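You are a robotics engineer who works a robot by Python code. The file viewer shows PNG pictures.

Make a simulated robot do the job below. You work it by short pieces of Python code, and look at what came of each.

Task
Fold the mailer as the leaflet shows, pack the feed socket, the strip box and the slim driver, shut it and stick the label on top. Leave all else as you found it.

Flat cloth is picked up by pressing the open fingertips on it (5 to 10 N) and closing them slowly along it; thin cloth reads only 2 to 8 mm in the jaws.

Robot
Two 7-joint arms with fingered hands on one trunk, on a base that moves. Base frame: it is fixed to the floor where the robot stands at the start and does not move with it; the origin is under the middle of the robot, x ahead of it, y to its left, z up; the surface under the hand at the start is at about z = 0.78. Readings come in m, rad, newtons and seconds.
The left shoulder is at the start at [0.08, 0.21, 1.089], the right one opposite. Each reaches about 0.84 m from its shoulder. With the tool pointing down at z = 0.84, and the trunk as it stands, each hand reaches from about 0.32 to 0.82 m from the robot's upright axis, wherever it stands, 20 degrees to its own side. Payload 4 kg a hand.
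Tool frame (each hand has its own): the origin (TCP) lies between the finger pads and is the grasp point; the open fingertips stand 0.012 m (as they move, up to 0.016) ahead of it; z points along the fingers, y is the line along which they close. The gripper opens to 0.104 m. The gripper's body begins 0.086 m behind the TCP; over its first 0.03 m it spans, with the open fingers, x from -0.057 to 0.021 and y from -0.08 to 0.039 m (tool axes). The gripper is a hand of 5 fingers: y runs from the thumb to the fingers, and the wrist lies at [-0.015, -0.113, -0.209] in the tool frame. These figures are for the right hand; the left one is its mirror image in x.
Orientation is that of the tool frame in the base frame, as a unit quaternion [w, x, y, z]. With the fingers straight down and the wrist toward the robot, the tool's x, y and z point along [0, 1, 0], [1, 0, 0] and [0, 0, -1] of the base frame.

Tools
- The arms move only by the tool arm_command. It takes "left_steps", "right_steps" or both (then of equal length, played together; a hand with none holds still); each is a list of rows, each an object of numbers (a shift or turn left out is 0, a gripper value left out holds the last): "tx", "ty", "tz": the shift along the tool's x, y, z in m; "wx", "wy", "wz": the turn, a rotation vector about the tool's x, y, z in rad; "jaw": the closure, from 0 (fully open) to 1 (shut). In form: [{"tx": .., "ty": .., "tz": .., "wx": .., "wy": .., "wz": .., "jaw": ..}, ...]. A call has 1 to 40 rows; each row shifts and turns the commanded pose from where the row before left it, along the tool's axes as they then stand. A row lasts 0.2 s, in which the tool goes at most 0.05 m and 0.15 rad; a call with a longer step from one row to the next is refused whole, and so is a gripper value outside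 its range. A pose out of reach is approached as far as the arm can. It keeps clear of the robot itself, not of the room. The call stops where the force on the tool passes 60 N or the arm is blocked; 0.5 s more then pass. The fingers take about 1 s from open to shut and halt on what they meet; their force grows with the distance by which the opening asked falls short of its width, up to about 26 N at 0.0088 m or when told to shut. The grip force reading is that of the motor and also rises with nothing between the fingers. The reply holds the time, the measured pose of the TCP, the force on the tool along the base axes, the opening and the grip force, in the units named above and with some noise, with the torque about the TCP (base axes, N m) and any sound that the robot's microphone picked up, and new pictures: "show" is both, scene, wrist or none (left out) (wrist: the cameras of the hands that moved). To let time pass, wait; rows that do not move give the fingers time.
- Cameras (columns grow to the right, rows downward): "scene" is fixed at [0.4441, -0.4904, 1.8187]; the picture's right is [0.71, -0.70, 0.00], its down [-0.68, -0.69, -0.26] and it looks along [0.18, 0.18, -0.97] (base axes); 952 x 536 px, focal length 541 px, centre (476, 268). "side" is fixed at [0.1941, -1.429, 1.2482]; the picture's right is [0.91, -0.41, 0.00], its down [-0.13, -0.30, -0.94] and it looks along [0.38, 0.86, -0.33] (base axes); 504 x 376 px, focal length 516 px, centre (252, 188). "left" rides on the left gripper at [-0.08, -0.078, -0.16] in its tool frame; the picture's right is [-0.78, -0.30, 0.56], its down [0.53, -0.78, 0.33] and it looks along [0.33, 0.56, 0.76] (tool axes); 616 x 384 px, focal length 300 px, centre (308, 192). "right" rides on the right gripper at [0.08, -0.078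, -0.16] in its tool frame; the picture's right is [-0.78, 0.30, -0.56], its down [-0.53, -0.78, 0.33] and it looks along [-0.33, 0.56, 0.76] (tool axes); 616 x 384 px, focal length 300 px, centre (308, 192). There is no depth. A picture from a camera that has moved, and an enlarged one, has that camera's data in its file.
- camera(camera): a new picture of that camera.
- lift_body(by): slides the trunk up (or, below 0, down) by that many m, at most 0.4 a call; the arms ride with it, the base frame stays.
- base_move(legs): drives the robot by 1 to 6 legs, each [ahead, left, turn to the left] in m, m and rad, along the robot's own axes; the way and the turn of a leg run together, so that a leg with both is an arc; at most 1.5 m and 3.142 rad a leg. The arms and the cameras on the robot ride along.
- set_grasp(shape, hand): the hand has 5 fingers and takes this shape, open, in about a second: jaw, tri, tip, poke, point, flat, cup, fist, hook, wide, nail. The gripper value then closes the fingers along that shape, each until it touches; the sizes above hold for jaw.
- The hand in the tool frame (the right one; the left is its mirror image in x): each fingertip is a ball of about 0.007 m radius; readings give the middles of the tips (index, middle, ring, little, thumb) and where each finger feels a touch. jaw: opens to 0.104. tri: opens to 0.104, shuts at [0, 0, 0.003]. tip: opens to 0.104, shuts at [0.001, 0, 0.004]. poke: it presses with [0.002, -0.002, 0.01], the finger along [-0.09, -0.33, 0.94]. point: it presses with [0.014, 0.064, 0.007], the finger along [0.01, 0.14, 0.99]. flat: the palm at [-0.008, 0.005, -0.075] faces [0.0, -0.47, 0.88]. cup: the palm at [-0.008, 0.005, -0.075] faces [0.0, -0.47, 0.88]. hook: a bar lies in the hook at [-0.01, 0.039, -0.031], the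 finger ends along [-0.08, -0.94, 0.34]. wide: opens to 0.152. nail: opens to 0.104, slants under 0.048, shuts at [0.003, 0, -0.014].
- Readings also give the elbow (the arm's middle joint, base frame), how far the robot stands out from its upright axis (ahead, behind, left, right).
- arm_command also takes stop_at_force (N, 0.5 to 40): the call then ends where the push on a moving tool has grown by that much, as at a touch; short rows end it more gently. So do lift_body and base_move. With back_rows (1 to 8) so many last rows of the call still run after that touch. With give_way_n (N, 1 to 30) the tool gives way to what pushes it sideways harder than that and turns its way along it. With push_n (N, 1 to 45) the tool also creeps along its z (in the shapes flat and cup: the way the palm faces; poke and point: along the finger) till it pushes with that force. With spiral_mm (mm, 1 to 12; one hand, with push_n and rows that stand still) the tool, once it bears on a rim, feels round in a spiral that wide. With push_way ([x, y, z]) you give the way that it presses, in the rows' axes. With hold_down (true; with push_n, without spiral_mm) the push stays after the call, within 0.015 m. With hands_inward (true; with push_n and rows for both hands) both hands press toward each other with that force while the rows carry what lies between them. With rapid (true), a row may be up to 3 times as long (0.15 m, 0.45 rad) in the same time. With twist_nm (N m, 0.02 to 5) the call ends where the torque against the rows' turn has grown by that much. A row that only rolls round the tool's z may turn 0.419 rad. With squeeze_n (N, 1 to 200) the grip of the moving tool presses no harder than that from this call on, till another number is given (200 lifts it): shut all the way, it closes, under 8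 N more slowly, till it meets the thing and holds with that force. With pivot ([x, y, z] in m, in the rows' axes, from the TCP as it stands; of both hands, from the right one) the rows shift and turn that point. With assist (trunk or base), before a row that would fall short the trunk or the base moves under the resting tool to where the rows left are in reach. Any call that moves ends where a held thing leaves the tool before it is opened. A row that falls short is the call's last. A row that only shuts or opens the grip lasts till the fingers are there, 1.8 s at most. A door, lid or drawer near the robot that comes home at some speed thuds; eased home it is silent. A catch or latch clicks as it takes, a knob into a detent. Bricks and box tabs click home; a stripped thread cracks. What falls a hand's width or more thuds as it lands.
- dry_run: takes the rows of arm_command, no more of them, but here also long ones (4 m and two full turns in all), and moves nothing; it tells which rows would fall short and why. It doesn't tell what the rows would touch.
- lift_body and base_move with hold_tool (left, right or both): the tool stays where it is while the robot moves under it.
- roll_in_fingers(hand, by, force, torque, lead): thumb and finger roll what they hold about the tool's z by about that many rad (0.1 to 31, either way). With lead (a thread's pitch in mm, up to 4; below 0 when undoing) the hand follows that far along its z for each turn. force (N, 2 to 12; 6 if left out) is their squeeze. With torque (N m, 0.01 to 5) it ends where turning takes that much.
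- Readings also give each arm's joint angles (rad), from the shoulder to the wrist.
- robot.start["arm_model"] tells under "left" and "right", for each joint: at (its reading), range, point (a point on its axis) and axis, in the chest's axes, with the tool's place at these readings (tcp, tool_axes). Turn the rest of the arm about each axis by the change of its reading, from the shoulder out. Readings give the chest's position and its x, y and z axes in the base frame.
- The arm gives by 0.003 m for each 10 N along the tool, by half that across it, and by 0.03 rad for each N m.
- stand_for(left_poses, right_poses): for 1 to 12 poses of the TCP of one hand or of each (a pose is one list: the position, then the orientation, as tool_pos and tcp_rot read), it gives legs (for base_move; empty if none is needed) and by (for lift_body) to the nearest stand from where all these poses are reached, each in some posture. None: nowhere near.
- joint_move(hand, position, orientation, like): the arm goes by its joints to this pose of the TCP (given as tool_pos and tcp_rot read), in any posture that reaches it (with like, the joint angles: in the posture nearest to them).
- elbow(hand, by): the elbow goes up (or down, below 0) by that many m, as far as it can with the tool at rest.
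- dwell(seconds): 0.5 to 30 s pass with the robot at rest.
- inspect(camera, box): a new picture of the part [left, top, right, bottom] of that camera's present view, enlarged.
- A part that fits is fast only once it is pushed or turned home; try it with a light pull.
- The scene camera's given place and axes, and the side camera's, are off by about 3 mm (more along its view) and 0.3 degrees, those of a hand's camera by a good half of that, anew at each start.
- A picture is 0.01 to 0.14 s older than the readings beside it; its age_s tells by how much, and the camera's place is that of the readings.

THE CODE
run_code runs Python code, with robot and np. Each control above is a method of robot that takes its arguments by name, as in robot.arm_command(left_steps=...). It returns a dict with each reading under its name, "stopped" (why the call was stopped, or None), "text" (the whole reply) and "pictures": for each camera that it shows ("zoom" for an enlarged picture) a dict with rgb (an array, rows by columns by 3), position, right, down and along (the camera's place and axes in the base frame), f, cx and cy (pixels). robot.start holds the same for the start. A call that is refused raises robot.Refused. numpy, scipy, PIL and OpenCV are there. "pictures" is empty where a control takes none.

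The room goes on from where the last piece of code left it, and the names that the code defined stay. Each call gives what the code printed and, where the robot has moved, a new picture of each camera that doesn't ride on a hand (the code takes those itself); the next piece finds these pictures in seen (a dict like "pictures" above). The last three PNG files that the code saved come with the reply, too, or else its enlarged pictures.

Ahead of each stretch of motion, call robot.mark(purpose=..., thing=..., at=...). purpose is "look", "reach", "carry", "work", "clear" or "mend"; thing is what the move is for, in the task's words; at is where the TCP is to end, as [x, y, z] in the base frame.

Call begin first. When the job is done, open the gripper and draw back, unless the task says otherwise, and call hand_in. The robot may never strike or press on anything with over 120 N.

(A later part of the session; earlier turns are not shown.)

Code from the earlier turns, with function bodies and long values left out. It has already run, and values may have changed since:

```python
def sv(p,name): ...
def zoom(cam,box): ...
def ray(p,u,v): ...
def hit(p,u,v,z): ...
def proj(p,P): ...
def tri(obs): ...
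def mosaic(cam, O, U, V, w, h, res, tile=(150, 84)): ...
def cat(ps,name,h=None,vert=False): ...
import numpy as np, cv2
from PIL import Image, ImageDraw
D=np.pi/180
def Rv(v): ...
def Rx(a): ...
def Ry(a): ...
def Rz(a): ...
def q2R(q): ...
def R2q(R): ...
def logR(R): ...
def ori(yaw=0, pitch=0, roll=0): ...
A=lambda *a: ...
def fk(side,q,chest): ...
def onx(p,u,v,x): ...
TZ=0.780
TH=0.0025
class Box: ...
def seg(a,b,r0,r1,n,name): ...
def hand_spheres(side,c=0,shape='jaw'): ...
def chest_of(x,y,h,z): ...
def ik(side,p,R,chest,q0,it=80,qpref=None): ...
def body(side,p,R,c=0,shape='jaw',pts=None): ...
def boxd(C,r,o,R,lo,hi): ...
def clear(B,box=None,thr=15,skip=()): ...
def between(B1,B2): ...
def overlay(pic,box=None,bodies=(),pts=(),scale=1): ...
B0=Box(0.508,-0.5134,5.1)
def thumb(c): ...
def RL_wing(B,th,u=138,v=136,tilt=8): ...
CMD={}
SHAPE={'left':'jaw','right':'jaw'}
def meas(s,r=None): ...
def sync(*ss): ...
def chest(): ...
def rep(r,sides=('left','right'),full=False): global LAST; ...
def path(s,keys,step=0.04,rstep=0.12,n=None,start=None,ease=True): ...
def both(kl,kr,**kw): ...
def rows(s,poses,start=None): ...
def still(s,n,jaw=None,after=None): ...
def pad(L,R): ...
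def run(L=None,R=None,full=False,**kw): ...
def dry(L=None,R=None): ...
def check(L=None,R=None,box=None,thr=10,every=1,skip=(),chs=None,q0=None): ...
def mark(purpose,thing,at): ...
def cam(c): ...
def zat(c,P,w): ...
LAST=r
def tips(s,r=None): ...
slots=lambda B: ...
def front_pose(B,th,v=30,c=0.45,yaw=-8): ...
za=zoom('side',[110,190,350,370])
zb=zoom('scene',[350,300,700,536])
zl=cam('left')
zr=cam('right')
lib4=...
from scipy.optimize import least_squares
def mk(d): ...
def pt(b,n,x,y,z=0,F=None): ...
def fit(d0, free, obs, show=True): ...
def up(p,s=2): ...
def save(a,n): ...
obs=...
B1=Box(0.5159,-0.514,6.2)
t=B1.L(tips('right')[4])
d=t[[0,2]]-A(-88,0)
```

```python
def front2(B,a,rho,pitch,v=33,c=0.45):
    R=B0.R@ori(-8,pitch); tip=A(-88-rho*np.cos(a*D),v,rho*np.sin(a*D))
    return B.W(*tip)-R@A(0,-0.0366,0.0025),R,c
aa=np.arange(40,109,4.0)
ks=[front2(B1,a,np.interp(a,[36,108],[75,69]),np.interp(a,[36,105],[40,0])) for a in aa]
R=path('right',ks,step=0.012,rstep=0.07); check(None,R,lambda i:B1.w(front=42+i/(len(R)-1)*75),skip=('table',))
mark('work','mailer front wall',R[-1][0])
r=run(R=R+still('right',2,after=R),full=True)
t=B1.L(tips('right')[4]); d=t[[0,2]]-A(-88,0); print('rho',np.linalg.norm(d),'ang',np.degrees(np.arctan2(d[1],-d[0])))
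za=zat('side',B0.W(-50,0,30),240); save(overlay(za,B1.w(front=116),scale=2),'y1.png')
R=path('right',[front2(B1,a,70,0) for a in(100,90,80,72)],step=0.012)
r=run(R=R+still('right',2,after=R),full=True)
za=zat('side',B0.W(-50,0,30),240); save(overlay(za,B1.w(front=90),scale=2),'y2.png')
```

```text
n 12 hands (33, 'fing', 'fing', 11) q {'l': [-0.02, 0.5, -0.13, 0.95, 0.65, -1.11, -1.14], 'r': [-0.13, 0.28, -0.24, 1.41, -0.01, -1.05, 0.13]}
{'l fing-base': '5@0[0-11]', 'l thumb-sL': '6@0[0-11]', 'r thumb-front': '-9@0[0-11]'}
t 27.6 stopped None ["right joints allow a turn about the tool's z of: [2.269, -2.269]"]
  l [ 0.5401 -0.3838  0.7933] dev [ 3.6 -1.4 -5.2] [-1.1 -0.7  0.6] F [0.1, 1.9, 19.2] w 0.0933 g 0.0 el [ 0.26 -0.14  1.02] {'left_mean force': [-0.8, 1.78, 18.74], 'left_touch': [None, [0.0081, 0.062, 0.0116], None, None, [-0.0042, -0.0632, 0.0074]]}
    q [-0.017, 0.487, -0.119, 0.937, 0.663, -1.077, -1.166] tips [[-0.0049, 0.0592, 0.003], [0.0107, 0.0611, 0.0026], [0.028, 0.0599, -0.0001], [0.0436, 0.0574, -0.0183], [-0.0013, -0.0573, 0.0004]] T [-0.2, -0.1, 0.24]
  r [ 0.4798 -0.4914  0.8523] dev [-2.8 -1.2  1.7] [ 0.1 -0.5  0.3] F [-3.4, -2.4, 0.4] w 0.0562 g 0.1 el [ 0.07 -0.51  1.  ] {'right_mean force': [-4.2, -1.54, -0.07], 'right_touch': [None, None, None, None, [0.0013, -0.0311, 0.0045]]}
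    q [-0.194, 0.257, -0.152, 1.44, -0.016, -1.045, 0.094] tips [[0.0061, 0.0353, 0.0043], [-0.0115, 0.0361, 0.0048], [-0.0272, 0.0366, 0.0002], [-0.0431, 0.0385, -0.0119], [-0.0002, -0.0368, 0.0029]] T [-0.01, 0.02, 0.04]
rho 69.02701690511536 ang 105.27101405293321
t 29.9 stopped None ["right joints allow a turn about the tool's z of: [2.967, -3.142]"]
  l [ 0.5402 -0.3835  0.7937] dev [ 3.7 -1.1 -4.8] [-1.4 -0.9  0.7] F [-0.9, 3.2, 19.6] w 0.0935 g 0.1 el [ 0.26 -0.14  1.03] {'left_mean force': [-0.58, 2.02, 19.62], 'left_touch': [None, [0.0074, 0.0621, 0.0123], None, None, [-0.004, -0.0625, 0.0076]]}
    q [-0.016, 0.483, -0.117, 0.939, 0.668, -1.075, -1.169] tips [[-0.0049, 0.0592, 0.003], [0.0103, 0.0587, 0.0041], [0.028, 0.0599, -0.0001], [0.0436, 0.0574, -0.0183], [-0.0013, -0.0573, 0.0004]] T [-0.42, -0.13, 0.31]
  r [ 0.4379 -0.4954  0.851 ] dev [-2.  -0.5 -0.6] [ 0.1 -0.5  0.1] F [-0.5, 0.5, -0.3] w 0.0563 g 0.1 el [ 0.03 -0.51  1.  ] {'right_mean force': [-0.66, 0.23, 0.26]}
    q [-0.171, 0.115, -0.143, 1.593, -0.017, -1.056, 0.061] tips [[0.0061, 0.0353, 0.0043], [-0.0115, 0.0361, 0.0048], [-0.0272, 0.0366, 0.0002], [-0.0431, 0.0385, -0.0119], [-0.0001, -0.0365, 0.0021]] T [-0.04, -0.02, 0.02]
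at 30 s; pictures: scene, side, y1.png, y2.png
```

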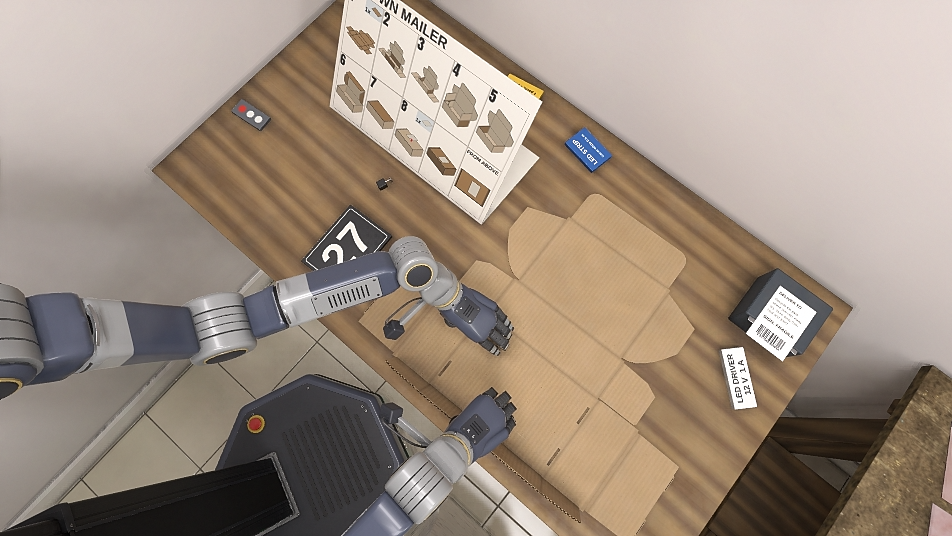

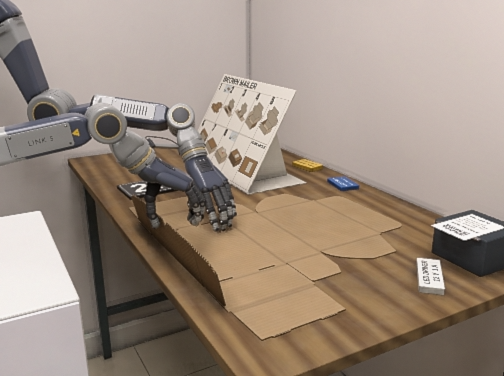

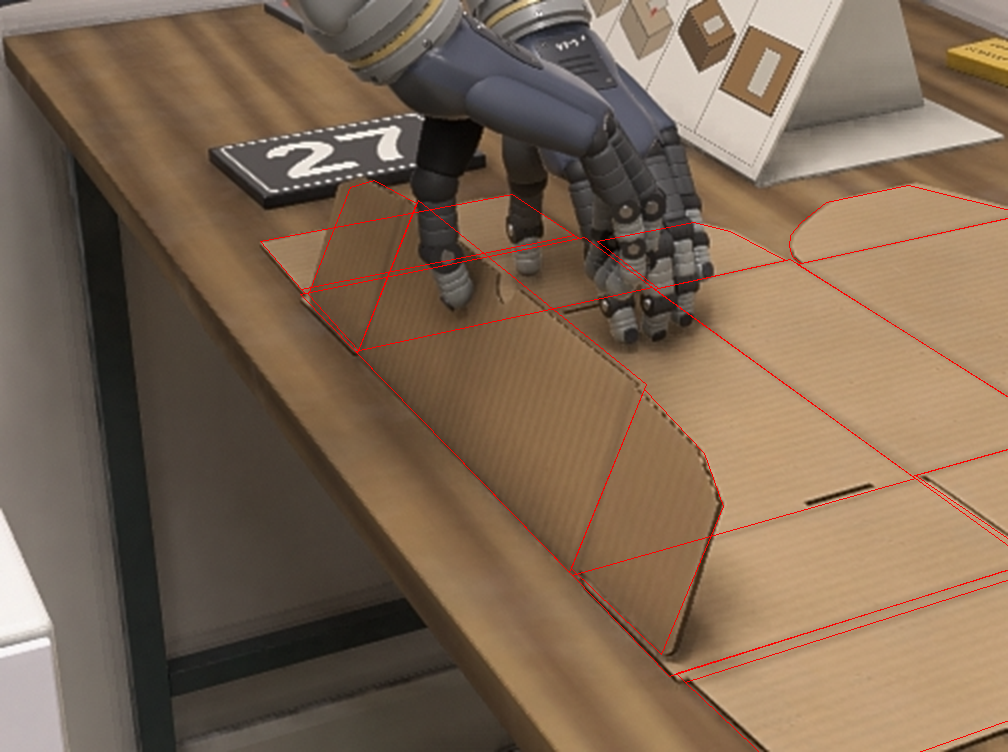

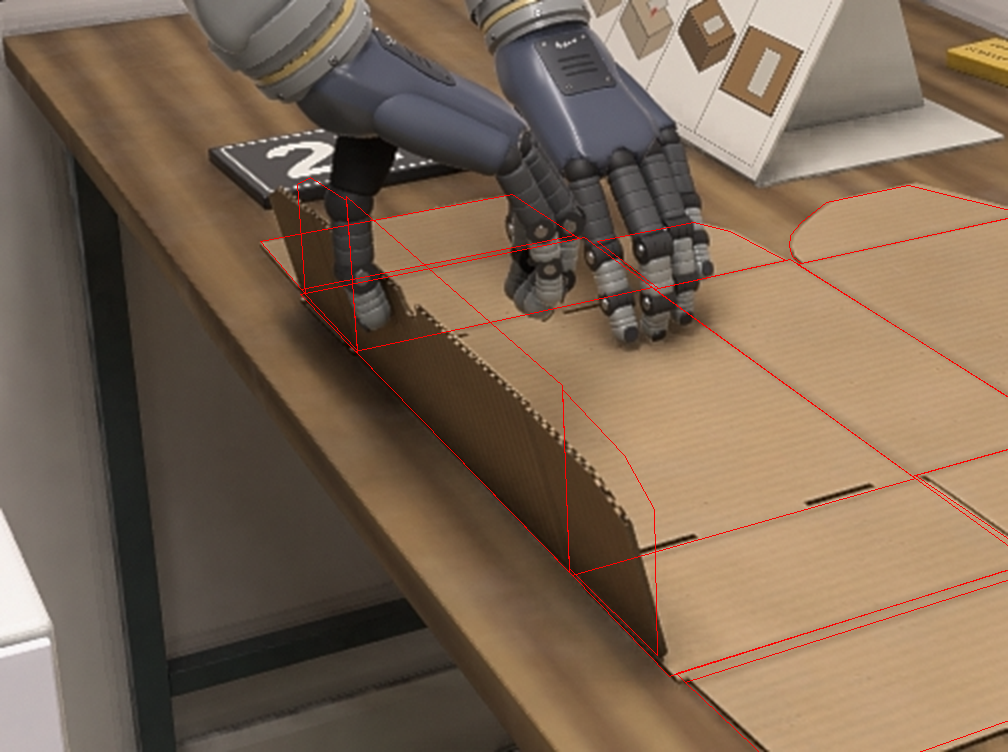

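```python
r=rep(robot.dwell(seconds=2),full=True)
cat([zat('right',tips('right')[4],150),zat('side',tips('right')[4],84)],'y1.png')
```

```text
t 34.2 stopped None 
  l [ 0.5399 -0.3838  0.7936] dev [ 3.4 -1.4 -4.9] [-1.4 -0.9  0.7] F [-1.1, 0.7, 19.7] w 0.0936 g 0.0 el [ 0.26 -0.14  1.03] {'left_mean force': [-0.75, 1.67, 19.12], 'left_touch': [None, [0.0084, 0.0621, 0.0122], None, None, [-0.0033, -0.062, 0.0074]]}
    q [-0.016, 0.483, -0.117, 0.939, 0.668, -1.077, -1.169] tips [[-0.0049, 0.0592, 0.003], [0.0103, 0.0587, 0.0041], [0.028, 0.0599, -0.0001], [0.0436, 0.0574, -0.0183], [0.0009, -0.057, 0.0018]] T [-0.32, -0.14, 0.27]
  r [ 0.4379 -0.4955  0.8512] dev [-2.  -0.6 -0.4] [ 0.1 -0.5  0.1] F [-0.9, 0.2, -0.7] w 0.0566 g 0.1 el [ 0.03 -0.51  1.  ] {'right_mean force': [-0.1, 0.06, -0.06]}
    q [-0.171, 0.117, -0.143, 1.593, -0.017, -1.056, 0.061] tips [[0.0061, 0.0353, 0.0043], [-0.0115, 0.0361, 0.0048], [-0.0272, 0.0366, 0.0002], [-0.0431, 0.0385, -0.0119], [-0.0001, -0.0365, 0.0021]] T [0.0, 0.03, -0.03]
at 35 s; pictures: scene, side, y1.png
```

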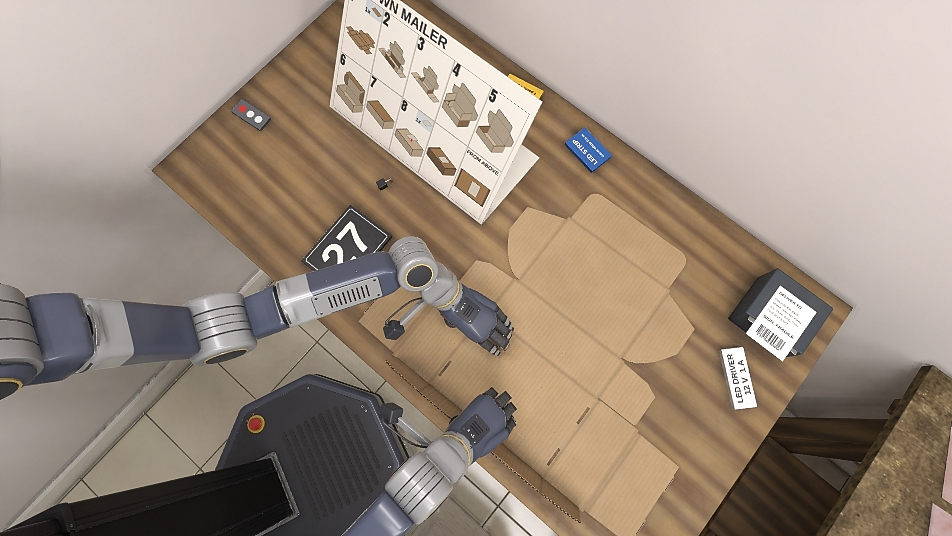

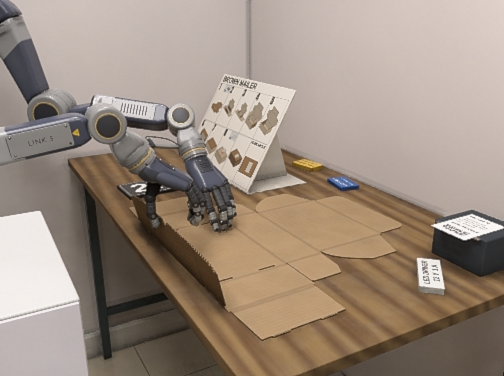

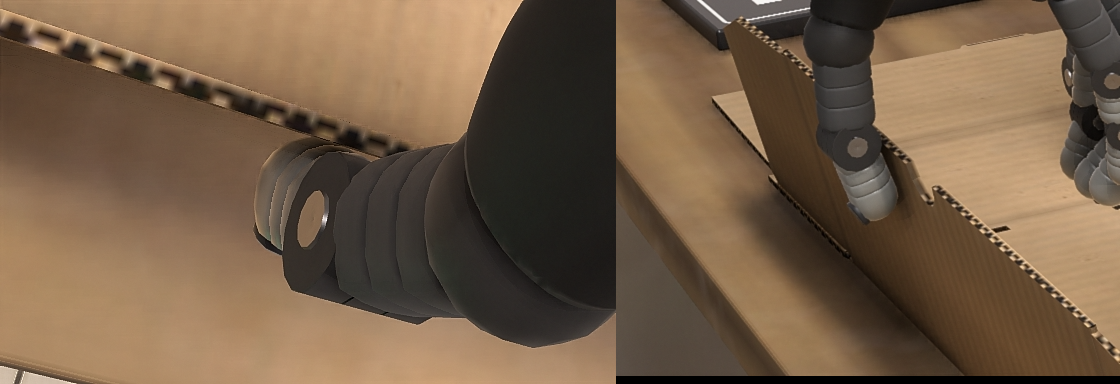

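```python
B1=Box(0.517,-0.514,6.2,front=90)
R1=path('right',[front2(B1,a,70,0) for a in(80,90,100,110,116,121)],step=0.014)
Rp=B1.R@ori(0,8); pp=B1.W(-89.5,45,21)
R2=path('right',[front2(B1,110,70,0),front2(B1,95,69,1),(B1.W(-75,38,60),B1.R@ori(-3,4),0.45),(B1.W(-88,43,42),Rp,0.5),(pp,Rp,0.6)],step=0.016,start=R1[-1])
check(None,R1[-1:],B1.w(front=129),skip=('table',)); check(None,R2[-3:],B1,skip=('table',))
mark('work','mailer front wall',R1[-1][0])
r=run(R=R1)
za=zat('side',B0.W(-50,0,30),240); a=overlay(za,B1.w(front=129))
mark('reach','mailer front wall',pp)
r=run(R=R2,full=True)
za=zat('side',B0.W(-50,0,30),240); cat([a,overlay(za,B1),overlay(cam('right'),B1)],'y2.png')
```

```text
n 1 hands (26, 'fing', 'fing', 0) q {'l': [-0.02, 0.5, -0.13, 0.95, 0.64, -1.11, -1.14], 'r': [-0.2, 0.32, -0.16, 1.34, -0.02, -1.02, 0.12]}
{'l fing-base': '5@0[0-0]', 'l thumb-sL': '6@0[0-0]', 'r thumb-front': '0@0[0-0]'}
n 3 hands (61, 'fing', 'fing', 0) q {'l': [-0.02, 0.5, -0.13, 0.95, 0.64, -1.11, -1.14], 'r': [-0.15, -0.03, -0.14, 1.51, 0.14, -0.71, -0.2]}
{'l fing-base': '5@0[0-2]', 'l thumb-sL': '6@0[0-2]', 'r fing-front': '3@2[1-2]', 'r palm-front': '5@2[2-2]'}
t 36.5 stopped None ["right joints allow a turn about the tool's z of: [2.094, -1.92]"]
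  l [ 0.5403 -0.3843  0.7928] dev [ 3.8 -1.9 -5.7] [-1.4 -0.9  0.9] F [-0.2, 1.0, 19.9] w 0.0945 g 0.1 el [ 0.26 -0.14  1.02] {'left_touch': [None, [0.0081, 0.0605, 0.0119], None, None, [-0.0037, -0.063, 0.0079]]}
  r [ 0.4953 -0.4896  0.8448] dev [-3.  -0.9 -0.2] [ 0.1 -0.2  0.2] F [-4.9, -0.5, 0.1] w 0.0593 g 0.0 el [ 0.08 -0.51  1.01] {'right_touch': [None, None, None, None, [0.0015, -0.0353, 0.0059]]}
t 38.9 stopped None ["right joints allow a turn about the tool's z of: [3.142, -3.142]"]
  l [ 0.539  -0.3821  0.7921] dev [ 2.5  0.3 -6.4] [-1.2 -0.8  0.7] F [-1.7, 2.1, 20.0] w 0.0938 g 0.0 el [ 0.26 -0.14  1.02] {'left_touch': [None, [0.0082, 0.0618, 0.0108], None, None, [-0.004, -0.0629, 0.0087]]}
    q [-0.017, 0.487, -0.119, 0.935, 0.667, -1.075, -1.171] tips [[-0.0049, 0.0592, 0.003], [0.011, 0.0598, 0.0048], [0.028, 0.0599, -0.0001], [0.0436, 0.0574, -0.0183], [0.0009, -0.057, 0.0018]] T [-0.3, -0.13, 0.16]
  r [ 0.4207 -0.4795  0.8044] dev [-2.5 -0.6  0.9] [ 0.1 -0.1  0.1] F [-0.1, -0.3, -0.3] w 0.04 g 0.1 el [-0.02 -0.5   1.  ] {}
    q [-0.141, -0.042, -0.136, 1.529, 0.15, -0.712, -0.216] tips [[0.0062, 0.0265, 0.0043], [-0.0106, 0.0291, 0.0041], [-0.0273, 0.0295, -0.0005], [-0.043, 0.0308, -0.012], [-0.0002, -0.0251, 0.0034]] T [0.05, 0.02, -0.02]
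at 39 s; pictures: scene, side, y2.png
```

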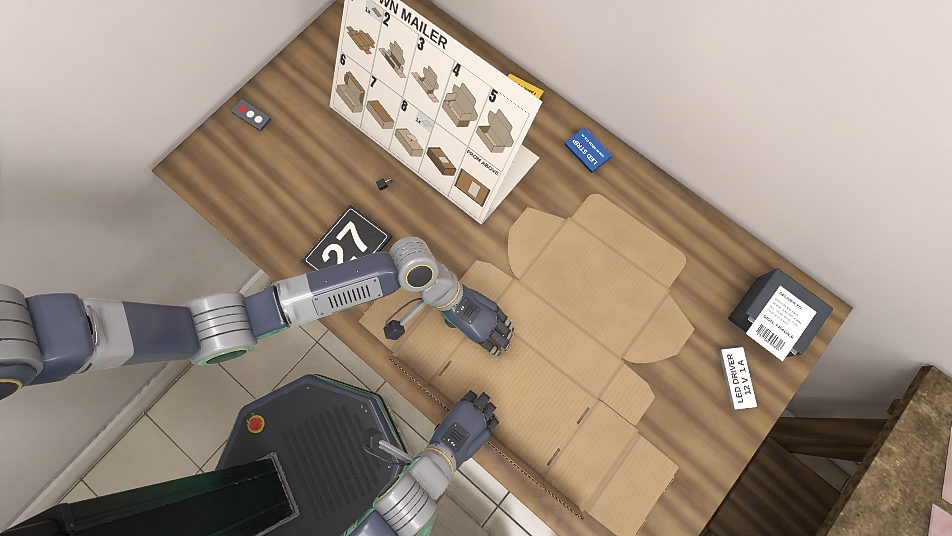

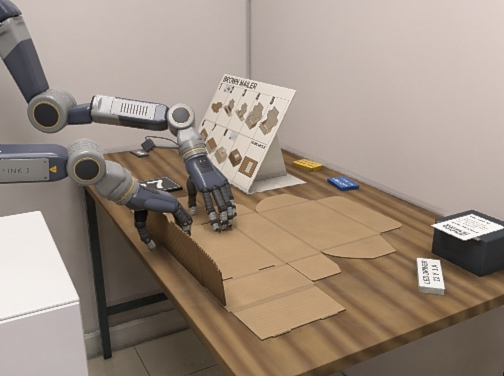

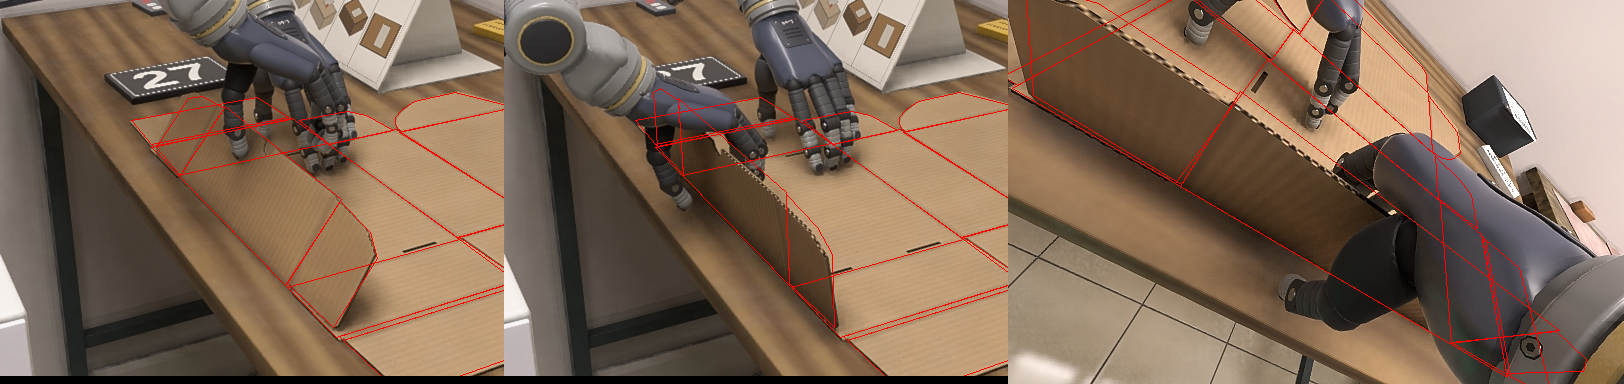

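```python
def rolled(B,phi,vp,du=0,dv=0,dw=0):
    import copy; b=copy.deepcopy(B); piv=B.W(0,vp,-2.5); Q=B.R@Rx(phi)@B.R.T; sh=B.R@A(du,dv,dw)/1000
    b.R=Q@B.R; b.p=piv+Q@(B.p-piv)+sh
    b.T=lambda p,R:(piv+Q@(p-piv)+sh,Q@R)
    return b
def sag(b,deg):
    import copy; c=copy.deepcopy(b); piv=b.W(-87,0,0); Q=b.R@Ry(deg)@b.R.T; c.R=Q@b.R; c.p=piv+Q@(b.p-piv); c.a['front']-=deg; return c
RWING=np.array([[-1,0,0],[0,0,-1],[0,-1,0.]])
def wing_pose(B,d=55,v=134,gam=-10,off=0,turn=0):
    Rl,o=B.frames()['lid']
    p=o+Rl@A(d,v,-1.25+off)/1000
    return p,Rl@Ry(-turn)@Rz(-gam)@RWING
Br=sag(rolled(B1,13,-305,-30,-15),4)
print({k:round((v[:,2].min()-TZ)*1000) for k,v in Br.world().items()})
for gam in(0,-10,-20):
  for v in(215,134):
    p,Q=wing_pose(Br,v=v,gam=gam,off=12)
    q,e,pts=ik('left',p,Q,chest(),[-0.1,0.6,0.5,0.6,0.6,-1,1.1]); print(gam,v,p.round(3),e.round(4),q.round(2),pts[5].round(3),clear(body('left',p,Q,0.55,'jaw',pts),Br,thr=25))
```

```text
{'base': 29, 'front': 42, 'back': 24, 'lid': 14, 'tuck': 11, 'wL': 70, 'eBL': 83, 'eFL': 102, 'sL': 89, 'pL': 109, 'iL': 111, 'wR': -1, 'eBR': 7, 'eFR': 27, 'sR': 9, 'pR': 8, 'iR': -11}
0 215 [ 0.695 -0.305  0.888] 0.0001 [ 0.2   1.01  0.44  0.25  0.34 -1.3   1.49] [ 0.669 -0.128  1.047] {'cam-leaf': 23, 'fing-wL': 14}
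0 134 [ 0.704 -0.383  0.87 ] 0.17 [ 0.18  1.24  0.44  0.03  0.35 -0.94  1.48] [ 0.702 -0.171  1.113] {'cam-leaf': 13, 'fing-back': 22, 'fing-lid': 12, 'palm-wL': 3, 'fing-wL': 8, 'palm-eBL': 16, 'fing-eBL': 14}
-10 215 [ 0.695 -0.305  0.888] 0.0 [ 0.08  0.82  0.48  0.62  0.35 -1.3   1.67] [ 0.634 -0.138  1.048] {'fing-wL': 14}
-10 134 [ 0.704 -0.383  0.87 ] 0.0001 [ 0.    0.94  0.46  0.34  0.34 -1.06  1.72] [ 0.642 -0.217  1.03 ] {'fing-back': 17, 'fing-lid': 11, 'palm-wL': 10, 'fing-wL': 10, 'palm-eBL': 2, 'fing-eBL': 3}
-20 215 [ 0.695 -0.305  0.888] 0.0 [-0.04  0.69  0.52  0.84  0.33 -1.22  1.84] [ 0.601 -0.154  1.048] {'fing-wL': 15}
-20 134 [ 0.704 -0.383  0.87 ] 0.0001 [-0.13  0.79  0.5   0.61  0.3  -1.01  1.92] [ 0.609 -0.233  1.029] {'fing-back': 14, 'fing-lid': 11, 'palm-wL': 15, 'fing-wL': 10, 'palm-eBL': -11, 'fing-eBL': -2}
at 39 s; pictures: none, as the robot has not moved
```

```python
p,Q=CMD['left']
L=path('left',[(p+A(0,0.003,0.03),Q),(p+A(-0.02,0.06,0.12),Rz(12)@Q)])
mark('clear','mailer base',L[-1][0]); run(L=L)
mark('reach','mailer back wall',L[-1][0]+A(0.07,0.005,0))
h=LAST['robot x, y, heading'][2]; d=Rz(-h/D)@A(0.07,0.006,0)
r=robot.base_move(legs=[[float(d[0]),float(d[1]),0]],hold_tool='right'); LAST=r; sync(); rep(r,full=True); print(r['robot x, y, heading'],r['chest position'])
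R=path('right',[(pp,Rp,0.8)],n=2); R+=still('right',1,jaw=1.0,after=R)+still('right',2,jaw=1.0,after=R)
mark('reach','mailer front wall',pp); run(R=R,full=True)
za=zat('side',B0.W(-50,0,30),240); cat([overlay(za,B1),overlay(cam('right'),B1)],'y2.png')
```

```text
t 40.8 stopped None ["left joints allow a turn about the tool's z of: [2.618, -3.84]"]
  l [ 0.5165 -0.3212  0.899 ] dev [  0.    1.2 -19.5] [0.3 0.1 0. ] F [-0.8, 0.4, -0.6] w 0.1002 g 0.1 el [ 0.22 -0.12  1.01] {}
  r [ 0.4221 -0.4794  0.8033] dev [-1.1 -0.5 -0.2] [0.2 0.  0.2] F [-0.1, -0.3, 0.1] w 0.0423 g 0.0 el [-0.02 -0.5   1.  ] {}
t 43.3 stopped None 
  l [ 0.5847 -0.3134  0.8996] dev [0. 0. 0.] [0. 0. 0.] F [0.5, 0.0, 0.3] w 0.1002 g 0.1 el [ 0.29 -0.12  1.01] {}
    q [0.075, 0.333, -0.086, 1.518, 0.506, -1.415, -0.833] tips [[-0.0049, 0.0592, 0.003], [0.011, 0.0598, 0.0048], [0.028, 0.0599, -0.0001], [0.0436, 0.0574, -0.0183], [-0.0002, -0.0587, 0.002]] T [0.01, 0.02, 0.03]
  r [ 0.4201 -0.4792  0.8023] dev [0. 0. 0.] [0. 0. 0.] F [-0.7, 0.3, 0.4] w 0.0423 g 0.0 el [-0.02 -0.48  1.02] {}
    q [-0.131, -0.279, -0.084, 1.712, 0.211, -0.672, -0.33] tips [[0.0051, 0.0278, 0.0036], [-0.011, 0.0285, 0.0042], [-0.0273, 0.0295, -0.0005], [-0.043, 0.0308, -0.012], [0.0004, -0.0287, 0.0027]] T [0.02, 0.01, -0.02]
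[0.0709, -0.2753, -0.306] [0.0705, -0.2748, 1.2991]
t 46.5 stopped None ["right joints allow a turn about the tool's z of: [2.793, -3.142]"]
  l [ 0.5845 -0.3134  0.8998] dev [-0.2  0.   0.2] [0. 0. 0.] F [-0.2, -1.3, -0.8] w 0.1002 g 0.1 el [ 0.29 -0.12  1.01] {'left_mean force': [-0.15, -0.09, 0.14]}
    q [0.075, 0.332, -0.086, 1.52, 0.506, -1.417, -0.833] tips [[-0.0049, 0.0592, 0.003], [0.011, 0.0598, 0.0048], [0.028, 0.0599, -0.0001], [0.0436, 0.0574, -0.0183], [-0.0002, -0.0587, 0.002]] T [-0.02, 0.02, 0.01]
  r [ 0.4209 -0.4783  0.8042] dev [-2.3  0.6  0.7] [0.  0.  0.2] F [0.0, 1.1, 0.3] w 0.0 g 25.9 el [-0.02 -0.48  1.01] {'right_mean force': [-0.05, 0.18, -0.01], 'right_touch': [[0.008, 0.0016, 0.0026], [-0.0098, -0.0009, 0.0038], [-0.0271, -0.0016, -0.001], [-0.0419, -0.0034, -0.012], [0.0011, -0.0031, 0.0024]]}
    q [-0.129, -0.274, -0.087, 1.714, 0.206, -0.677, -0.323] tips [[0.0071, 0.0043, 0.0029], [-0.0099, 0.0037, 0.0039], [-0.0271, 0.003, -0.0003], [-0.0424, 0.0022, -0.0129], [0.0006, -0.0079, 0.0018]] T [-0.01, -0.04, 0.04]
at 46 s; pictures: scene, side, y2.png
```

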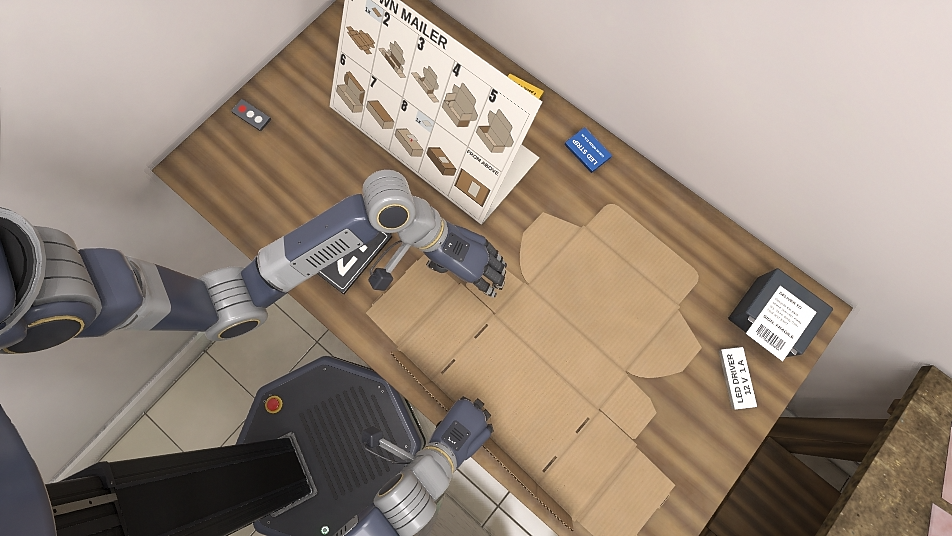

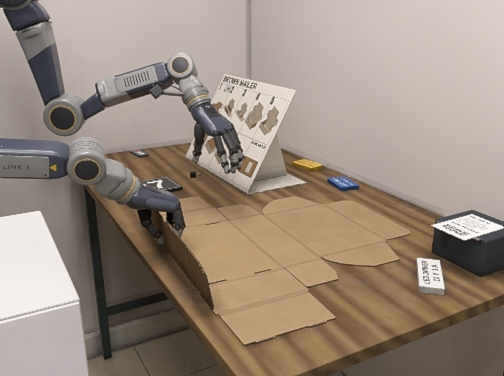

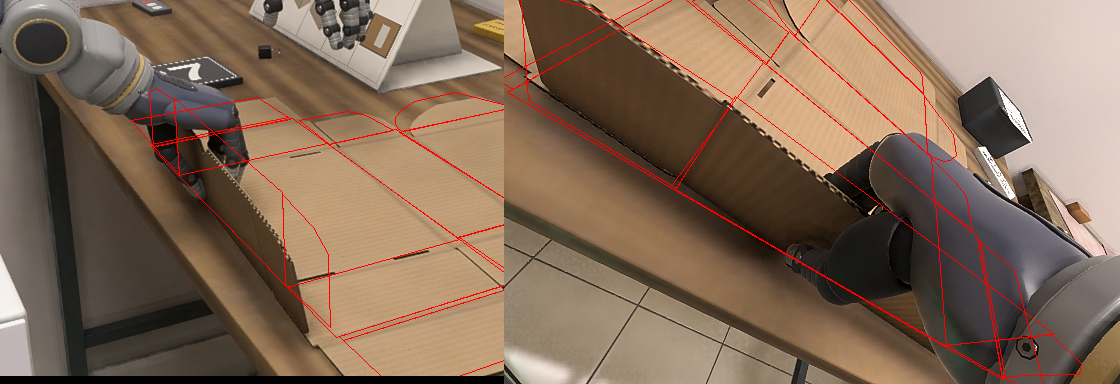

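```python
lib5 = r'''
from scipy.ndimage import map_coordinates
def bodies_now():
    out=[]
    for s in('left','right'):
        p,Q=meas(s); pts=fk(s,LAST[s+'_joint angles'],chest())[2]
        c=np.clip(1-LAST[s+'_gripper_width']/0.104,0,1)
        out.append(body(s,p,Q,c,SHAPE[s] if SHAPE[s] in('point','poke','fist') else 'jaw',pts))
    return out
def samples(b):
    P=b.polys(); S=[]
    free={'front':[1],'tuck':[0,1,2,3,4,5,6],'wL':range(7),'wR':range(7),'eBL':range(4),'eBR':range(4),'eFL':range(4),'eFR':range(4),'sL':[0,2],'sR':[0,2],'iL':[0,1,2],'iR':[0,1,2]}
    for n,es in free.items():
        p=np.array(P[n],float)
        for e in es:
            a,c=p[e],p[(e+1)%len(p)]; l=np.linalg.norm(c-a)
            for t in(np.arange(max(1,int(l/9)))+0.5)/max(1,int(l/9)): S.append((n,a+(c-a)*t,(c-a)/l))
    for u in(-58,-46,-33,33,46,58):
        for v in(-126.5,126.5): S.append(('base',A(u,v),A(1,0)))
    return S
def visible(b,pic,X,bodies):
    o=pic['position']; d=X-o; Ln=np.linalg.norm(d,axis=1); d=d/Ln[:,None]; vis=np.ones(len(X),bool); F=b.frames()
    for n,p in b.polys().items():
        R,oo=F[n]; t=((oo-o)@R[:,2])/(d@R[:,2]+1e-12); l=((o+t[:,None]*d-oo)@R)[:,:2]*1000; p=np.array(p,float); e=np.roll(p,-1,0)-p
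        dd=l[:,None]-p[None]; cr=e[None,:,0]*dd[...,1]-e[None,:,1]*dd[...,0]
        vis&=~(((cr>=0).all(1)|(cr<=0).all(1))&(t>0)&(t<Ln-0.008))
    for C,r,n in bodies:
        m=np.linalg.norm(C-o,axis=1)>r+0.012
        t=(C[m]-o)@d.T; dist=np.sqrt(np.maximum(((C[m]-o)**2).sum(1)[:,None]-t**2,0))
        vis&=~((dist<r[m][:,None]+0.004)&(t>0)&(t<Ln[None])).any(0)
    uv=proj(pic,X); H,W=pic['rgb'].shape[:2]
    return vis&(uv[:,0]>4)&(uv[:,0]<W-4)&(uv[:,1]>4)&(uv[:,1]<H-4)&((X-o)@pic['along']>0.03)
def auto(d0,free,pics,ws=(14,10,7,5,3.5,2.5),bodies=None,prior=0.02,skip=()):
    bodies=bodies_now() if bodies is None else bodies; d=dict(d0)
    for k in free: d.setdefault(k,0)
    S=[s for s in samples(mk(d)) if s[0] not in skip]; names=np.array([s[0] for s in S]); XY=np.array([s[1] for s in S]); TT=np.array([s[2] for s in S])
    def X3(dd,off=0):
        F=mk(dd).frames(); X=np.zeros((len(S),3))
        for n in set(names):
            m=names==n; R,o=F[n]; X[m]=o+np.c_[XY[m]+off*TT[m],np.full(m.sum(),-1.0)]@R.T/1000
        return X
    ims=[cv2.GaussianBlur(np.asarray(p['rgb']).astype(np.float32),(0,0),1.0) for p in pics]
    sc=np.array([0.001 if k in('x','y','z') else 0.5 for k in free]); x0=np.array([d[k] for k in free],float)
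    for w in ws:
        X=X3(d); X2=X3(d,1.0); M=[]
        for p,im in zip(pics,ims):
            v=visible(mk(d),p,X,bodies); idx=np.where(v)[0]
            if not len(idx): continue
            uv=proj(p,X[idx]); t=proj(p,X2[idx])-uv; t/=np.linalg.norm(t,axis=1)[:,None]+1e-9; nrm=np.c_[-t[:,1],t[:,0]]
            k=p['f']/((X[idx]-p['position'])@p['along'])/1000; s=np.linspace(-1.6*w,1.6*w,65)
            def smp(off,tt): 
                q=uv[:,None]+nrm[:,None]*(s[None,:,None]*k[:,None,None]+off)+t[:,None]*tt*k[:,None,None]-0.5
                return np.stack([map_coordinates(im[...,c],[q[...,1],q[...,0]],order=1,mode='nearest') for c in range(3)],-1)
            g=np.linalg.norm(sum(smp(1.2,tt)-smp(-1.2,tt) for tt in(-2.5,0,2.5))/3,axis=-1)
            gs=np.minimum(g,45+0.1*g)*np.exp(-0.5*(s/w)**2)[None]; j=gs.argmax(1); gj=g[np.arange(len(j)),j]; ok=gj>10
            M.append((p,idx[ok],(uv+nrm*(s[j]*k)[:,None])[ok],nrm[ok],k[ok],np.minimum(gj[ok]/30,1)))
        def res(x):
            dd=dict(d); dd.update(zip(free,x)); X=X3(dd)
            return np.concatenate([((proj(p,X[i])-q)*n).sum(1)/k*wt for p,i,q,n,k,wt in M]+[prior*(x-x0)/sc])
        r=least_squares(res,[d[k] for k in free],x_scale=sc,loss='cauchy',f_scale=max(1.2,w/3),max_nfev=15)
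        d.update({k:round(float(v),4 if k in('x','y','z') else 1) for k,v in zip(free,r.x)})
    print(d,'inl %.2f n %d'%((np.abs(r.fun)<2).mean(),len(r.fun))); return mk(d)
def views(P,ws=420,wd=340):
    return [zat('scene',P,ws),zat('side',P,wd),cam('left'),cam('right')]
def show(pics,b,name='y1.png',**k):
    o=[overlay(p,b,**k) for p in pics]
    def h(a):
        H=max(i.shape[0] for i in a); return np.hstack([np.pad(i,((0,H-i.shape[0]),(0,0),(0,0))) for i in a])
    cat([h(o[:2]),h(o[2:])] if len(o)>2 else [h(o)],name,vert=True)
'''
exec(lib5); open('lib5.py','w').write(lib5)
V=views(B1.W(100,0),560,380)
B2=auto(dict(x=0.512,y=-0.525,yaw=0,front=88),['x','y','yaw','front'],V)
show(V,B2)
```

```text
{'x': 0.5155, 'y': -0.5215, 'yaw': 2.2, 'front': 80.6} inl 0.88 n 789
at 46 s; pictures: y1.png
```

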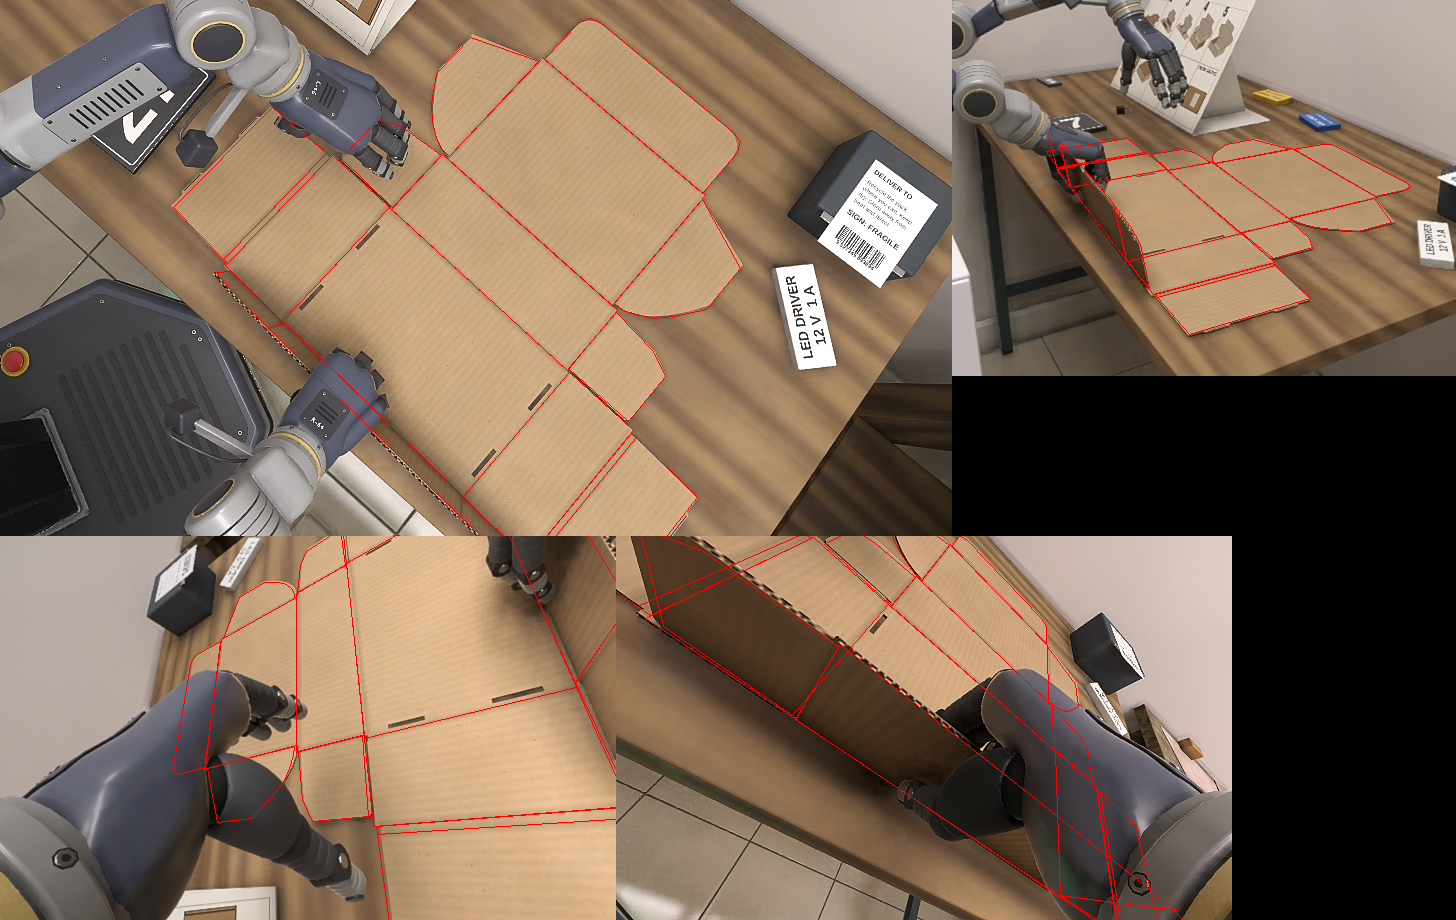

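```python
Brol=rolled(B2,12,-313,-24,0,1); Br=sag(Brol,3.5)
print({k:round((v[:,2].min()-TZ)*1000) for k,v in Br.world().items()})
pR0,QR0=CMD['right']
kr=[(*rolled(B2,12*f,-313,-24*f,0,1).T(pR0,QR0),1.0) for f in(0.33,0.66,1)]
pw,Qw=wing_pose(Br,v=228,gam=-5,off=8)
p0,Q0=CMD['left']; rv=logR(Qw@Q0.T); print(rv,np.linalg.norm(rv)/D, (Rv(rv/2)@Q0).round(2))
kl=[(p0+A(0.01,0.0,0.05),Rv(rv*0.25)@Q0,0.1),(A(0.63,-0.305,0.96),Rv(rv*0.5)@Q0,0.3),(A(0.675,-0.285,0.93),Rv(rv*0.78)@Q0,0.45),(pw,Qw,0.45)]
L,R=both(kl,kr); n=len(L)
check(L,R,lambda i:sag(rolled(B2,12*(i+1)/n,-313,-24*(i+1)/n),3.5*(i+1)/n),thr=20,skip=('front',)); dry(L,R)
```

```text
{'base': 30, 'front': 41, 'back': 26, 'lid': 17, 'tuck': 14, 'wL': 69, 'eBL': 80, 'eFL': 97, 'sL': 86, 'pL': 104, 'iL': 106, 'wR': 3, 'eBR': 10, 'eFR': 28, 'sR': 12, 'pR': 11, 'iR': -7}
[-0.4371862   1.81599383  2.31313597] 170.34839216445508 [[-0.23  0.83 -0.51]
 [ 0.8  -0.14 -0.58]
 [-0.55 -0.54 -0.64]]
n 29 hands (171, 'fing', 'fing', 0) q {'l': [0.08, 0.7, 0.43, 0.78, 0.44, -1.47, 1.56], 'r': [-0.09, -0.29, 0.09, 1.94, 0.55, -0.99, -0.46]}
{'r thumb-table': '13@0[0-3]', 'r fing-table': '15@0[0-2]', 'r thumb-base': '10@2[0-28]', 'r fing-base': '9@2[0-28]', 'l cam-leaf': '9@28[27-28]', 'l fing-leaf': '18@28[28-28]'}
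DRY every row is in reach
left fingertips at the last pose, as now bent (base frame): [[0.715, -0.286, 0.826], [0.698, -0.29, 0.826], [0.681, -0.288, 0.827], [0.664, -0.272, 0.835], [0.717, -0.31, 0.942]]
right fingertips at the last pose, as now bent (base frame): [[0.403, -0.484, 0.879], [0.404, -0.501, 0.876], [0.404, -0.518, 0.875], [0.403, -0.536, 0.884], [0.391, -0.491, 0.877]]
at 46 s; pictures: scene, side
```

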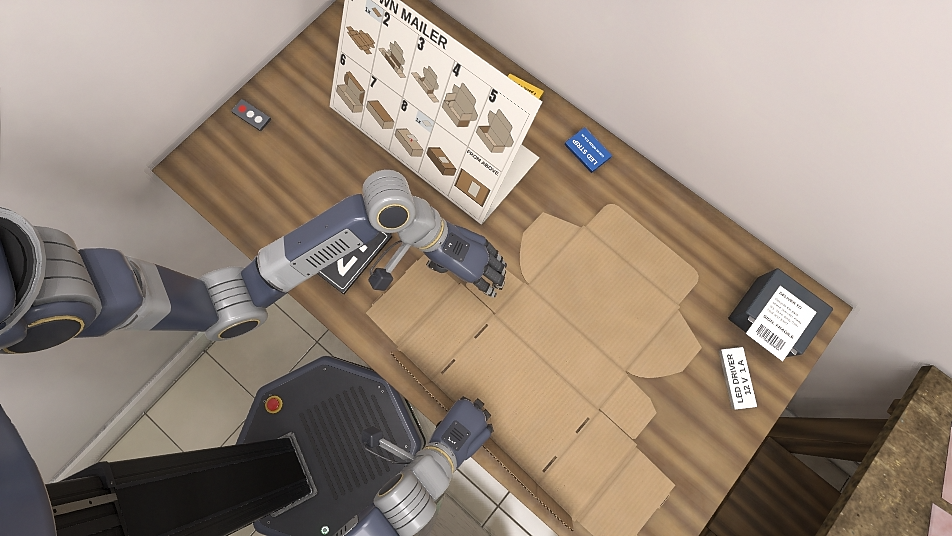

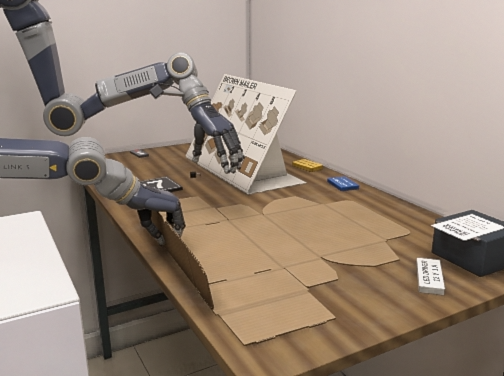

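```python
dv=-15
Brol=rolled(B2,12,-313,-24,dv,1); Br=sag(Brol,3.5)
kr=[(*rolled(B2,12*f,-313,-24*f,dv*f,1).T(pR0,QR0),1.0) for f in(0.33,0.66,1)]
pw,Qw=wing_pose(Br,d=52,v=222,gam=-8,off=8,turn=6)
rv=logR(Qw@Q0.T)
kl=[(p0+A(0.01,0.0,0.05),Rv(rv*0.25)@Q0,0.1),(A(0.625,-0.315,0.96),Rv(rv*0.5)@Q0,0.3),(A(0.67,-0.30,0.93),Rv(rv*0.78)@Q0,0.45),(pw,Qw,0.45)]
L,R=both(kl,kr); n=len(L)
check(L,R,lambda i:sag(rolled(B2,12*(i+1)/n,-313,-24*(i+1)/n,dv*(i+1)/n),3.5*(i+1)/n),thr=22,skip=('front',))
cl=min(min([99]+[v for k,v in clear(body('left',*x),None,99).items() if 'leaf' in k]) for x in L); print(cl)
if cl>=20:
    mark('reach','mailer back wall (tilt the blank to get under it)',pw)
    run(L,R,full=True)
    V=views(B2.W(100,0,30),560,380)
    B3=auto(dict(x=Br.p[0],y=Br.p[1],z=Br.p[2]-TZ-TH,yaw=2.2,rol=12,pitch=3.5,front=78),['x','y','z','yaw','rol','pitch','front','back','lid','sR'],V,ws=(20,14,10,7,5,3.5,2.5))
    show(V,B3)
```

```text
n 29 hands (171, 'fing', 'fing', 0) q {'l': [0.0, 0.61, 0.43, 0.91, 0.49, -1.35, 1.57], 'r': [-0.08, -0.27, 0.14, 1.92, 0.59, -1.03, -0.52]}
{'r thumb-table': '13@0[0-3]', 'r fing-table': '15@0[0-3]', 'r thumb-base': '10@2[0-28]', 'r fing-base': '9@2[0-28]', 'l fing-wL': '22@27[27-27]'}
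25
t 52.9 stopped None ["left joints allow a turn about the tool's z of: [2.094, -0.698]", "right joints allow a turn about the tool's z of: [1.92, -1.571]"]
  l [ 0.7116 -0.3183  0.8835] dev [ 1.  -1.8  1. ] [-0.2  0.1 -0.4] F [-0.5, -0.9, 0.1] w 0.0575 g 0.1 el [ 0.36 -0.16  1.04] {}
    q [-0.037, 0.611, 0.492, 0.923, 0.454, -1.372, 1.552] tips [[-0.0056, 0.0349, 0.0039], [0.0106, 0.0355, 0.0043], [0.0267, 0.0358, -0.0003], [0.0416, 0.0374, -0.0117], [0.0004, -0.0369, 0.0035]] T [-0.02, 0.03, 0.0]
  r [ 0.3986 -0.5076  0.8803] dev [-1.6 -0.   1.7] [-0.1 -0.1  0.2] F [0.0, -1.2, -1.1] w 0.0 g 26.1 el [-0.02 -0.47  1.02] {'right_touch': [[0.0077, 0.002, 0.0028], [-0.0111, -0.0011, 0.0031], [-0.0267, -0.0031, -0.001], None, [0.0001, -0.002, 0.0017]]}
    q [-0.079, -0.288, 0.143, 1.941, 0.602, -1.03, -0.525] tips [[0.0073, 0.0066, 0.004], [-0.0114, 0.0037, 0.003], [-0.0267, 0.0022, -0.0012], [-0.0422, 0.0019, -0.0125], [0.0013, -0.0061, 0.0022]] T [-0.06, -0.02, -0.01]
{'x': 0.4857, 'y': -0.5516, 'z': 0.057, 'yaw': -1.6, 'rol': 7.5, 'pitch': 8.3, 'front': 79.9, 'back': 2.5, 'lid': 0.9, 'sR': -1.1} inl 0.98 n 824
at 53 s; pictures: scene, side, y1.png
```

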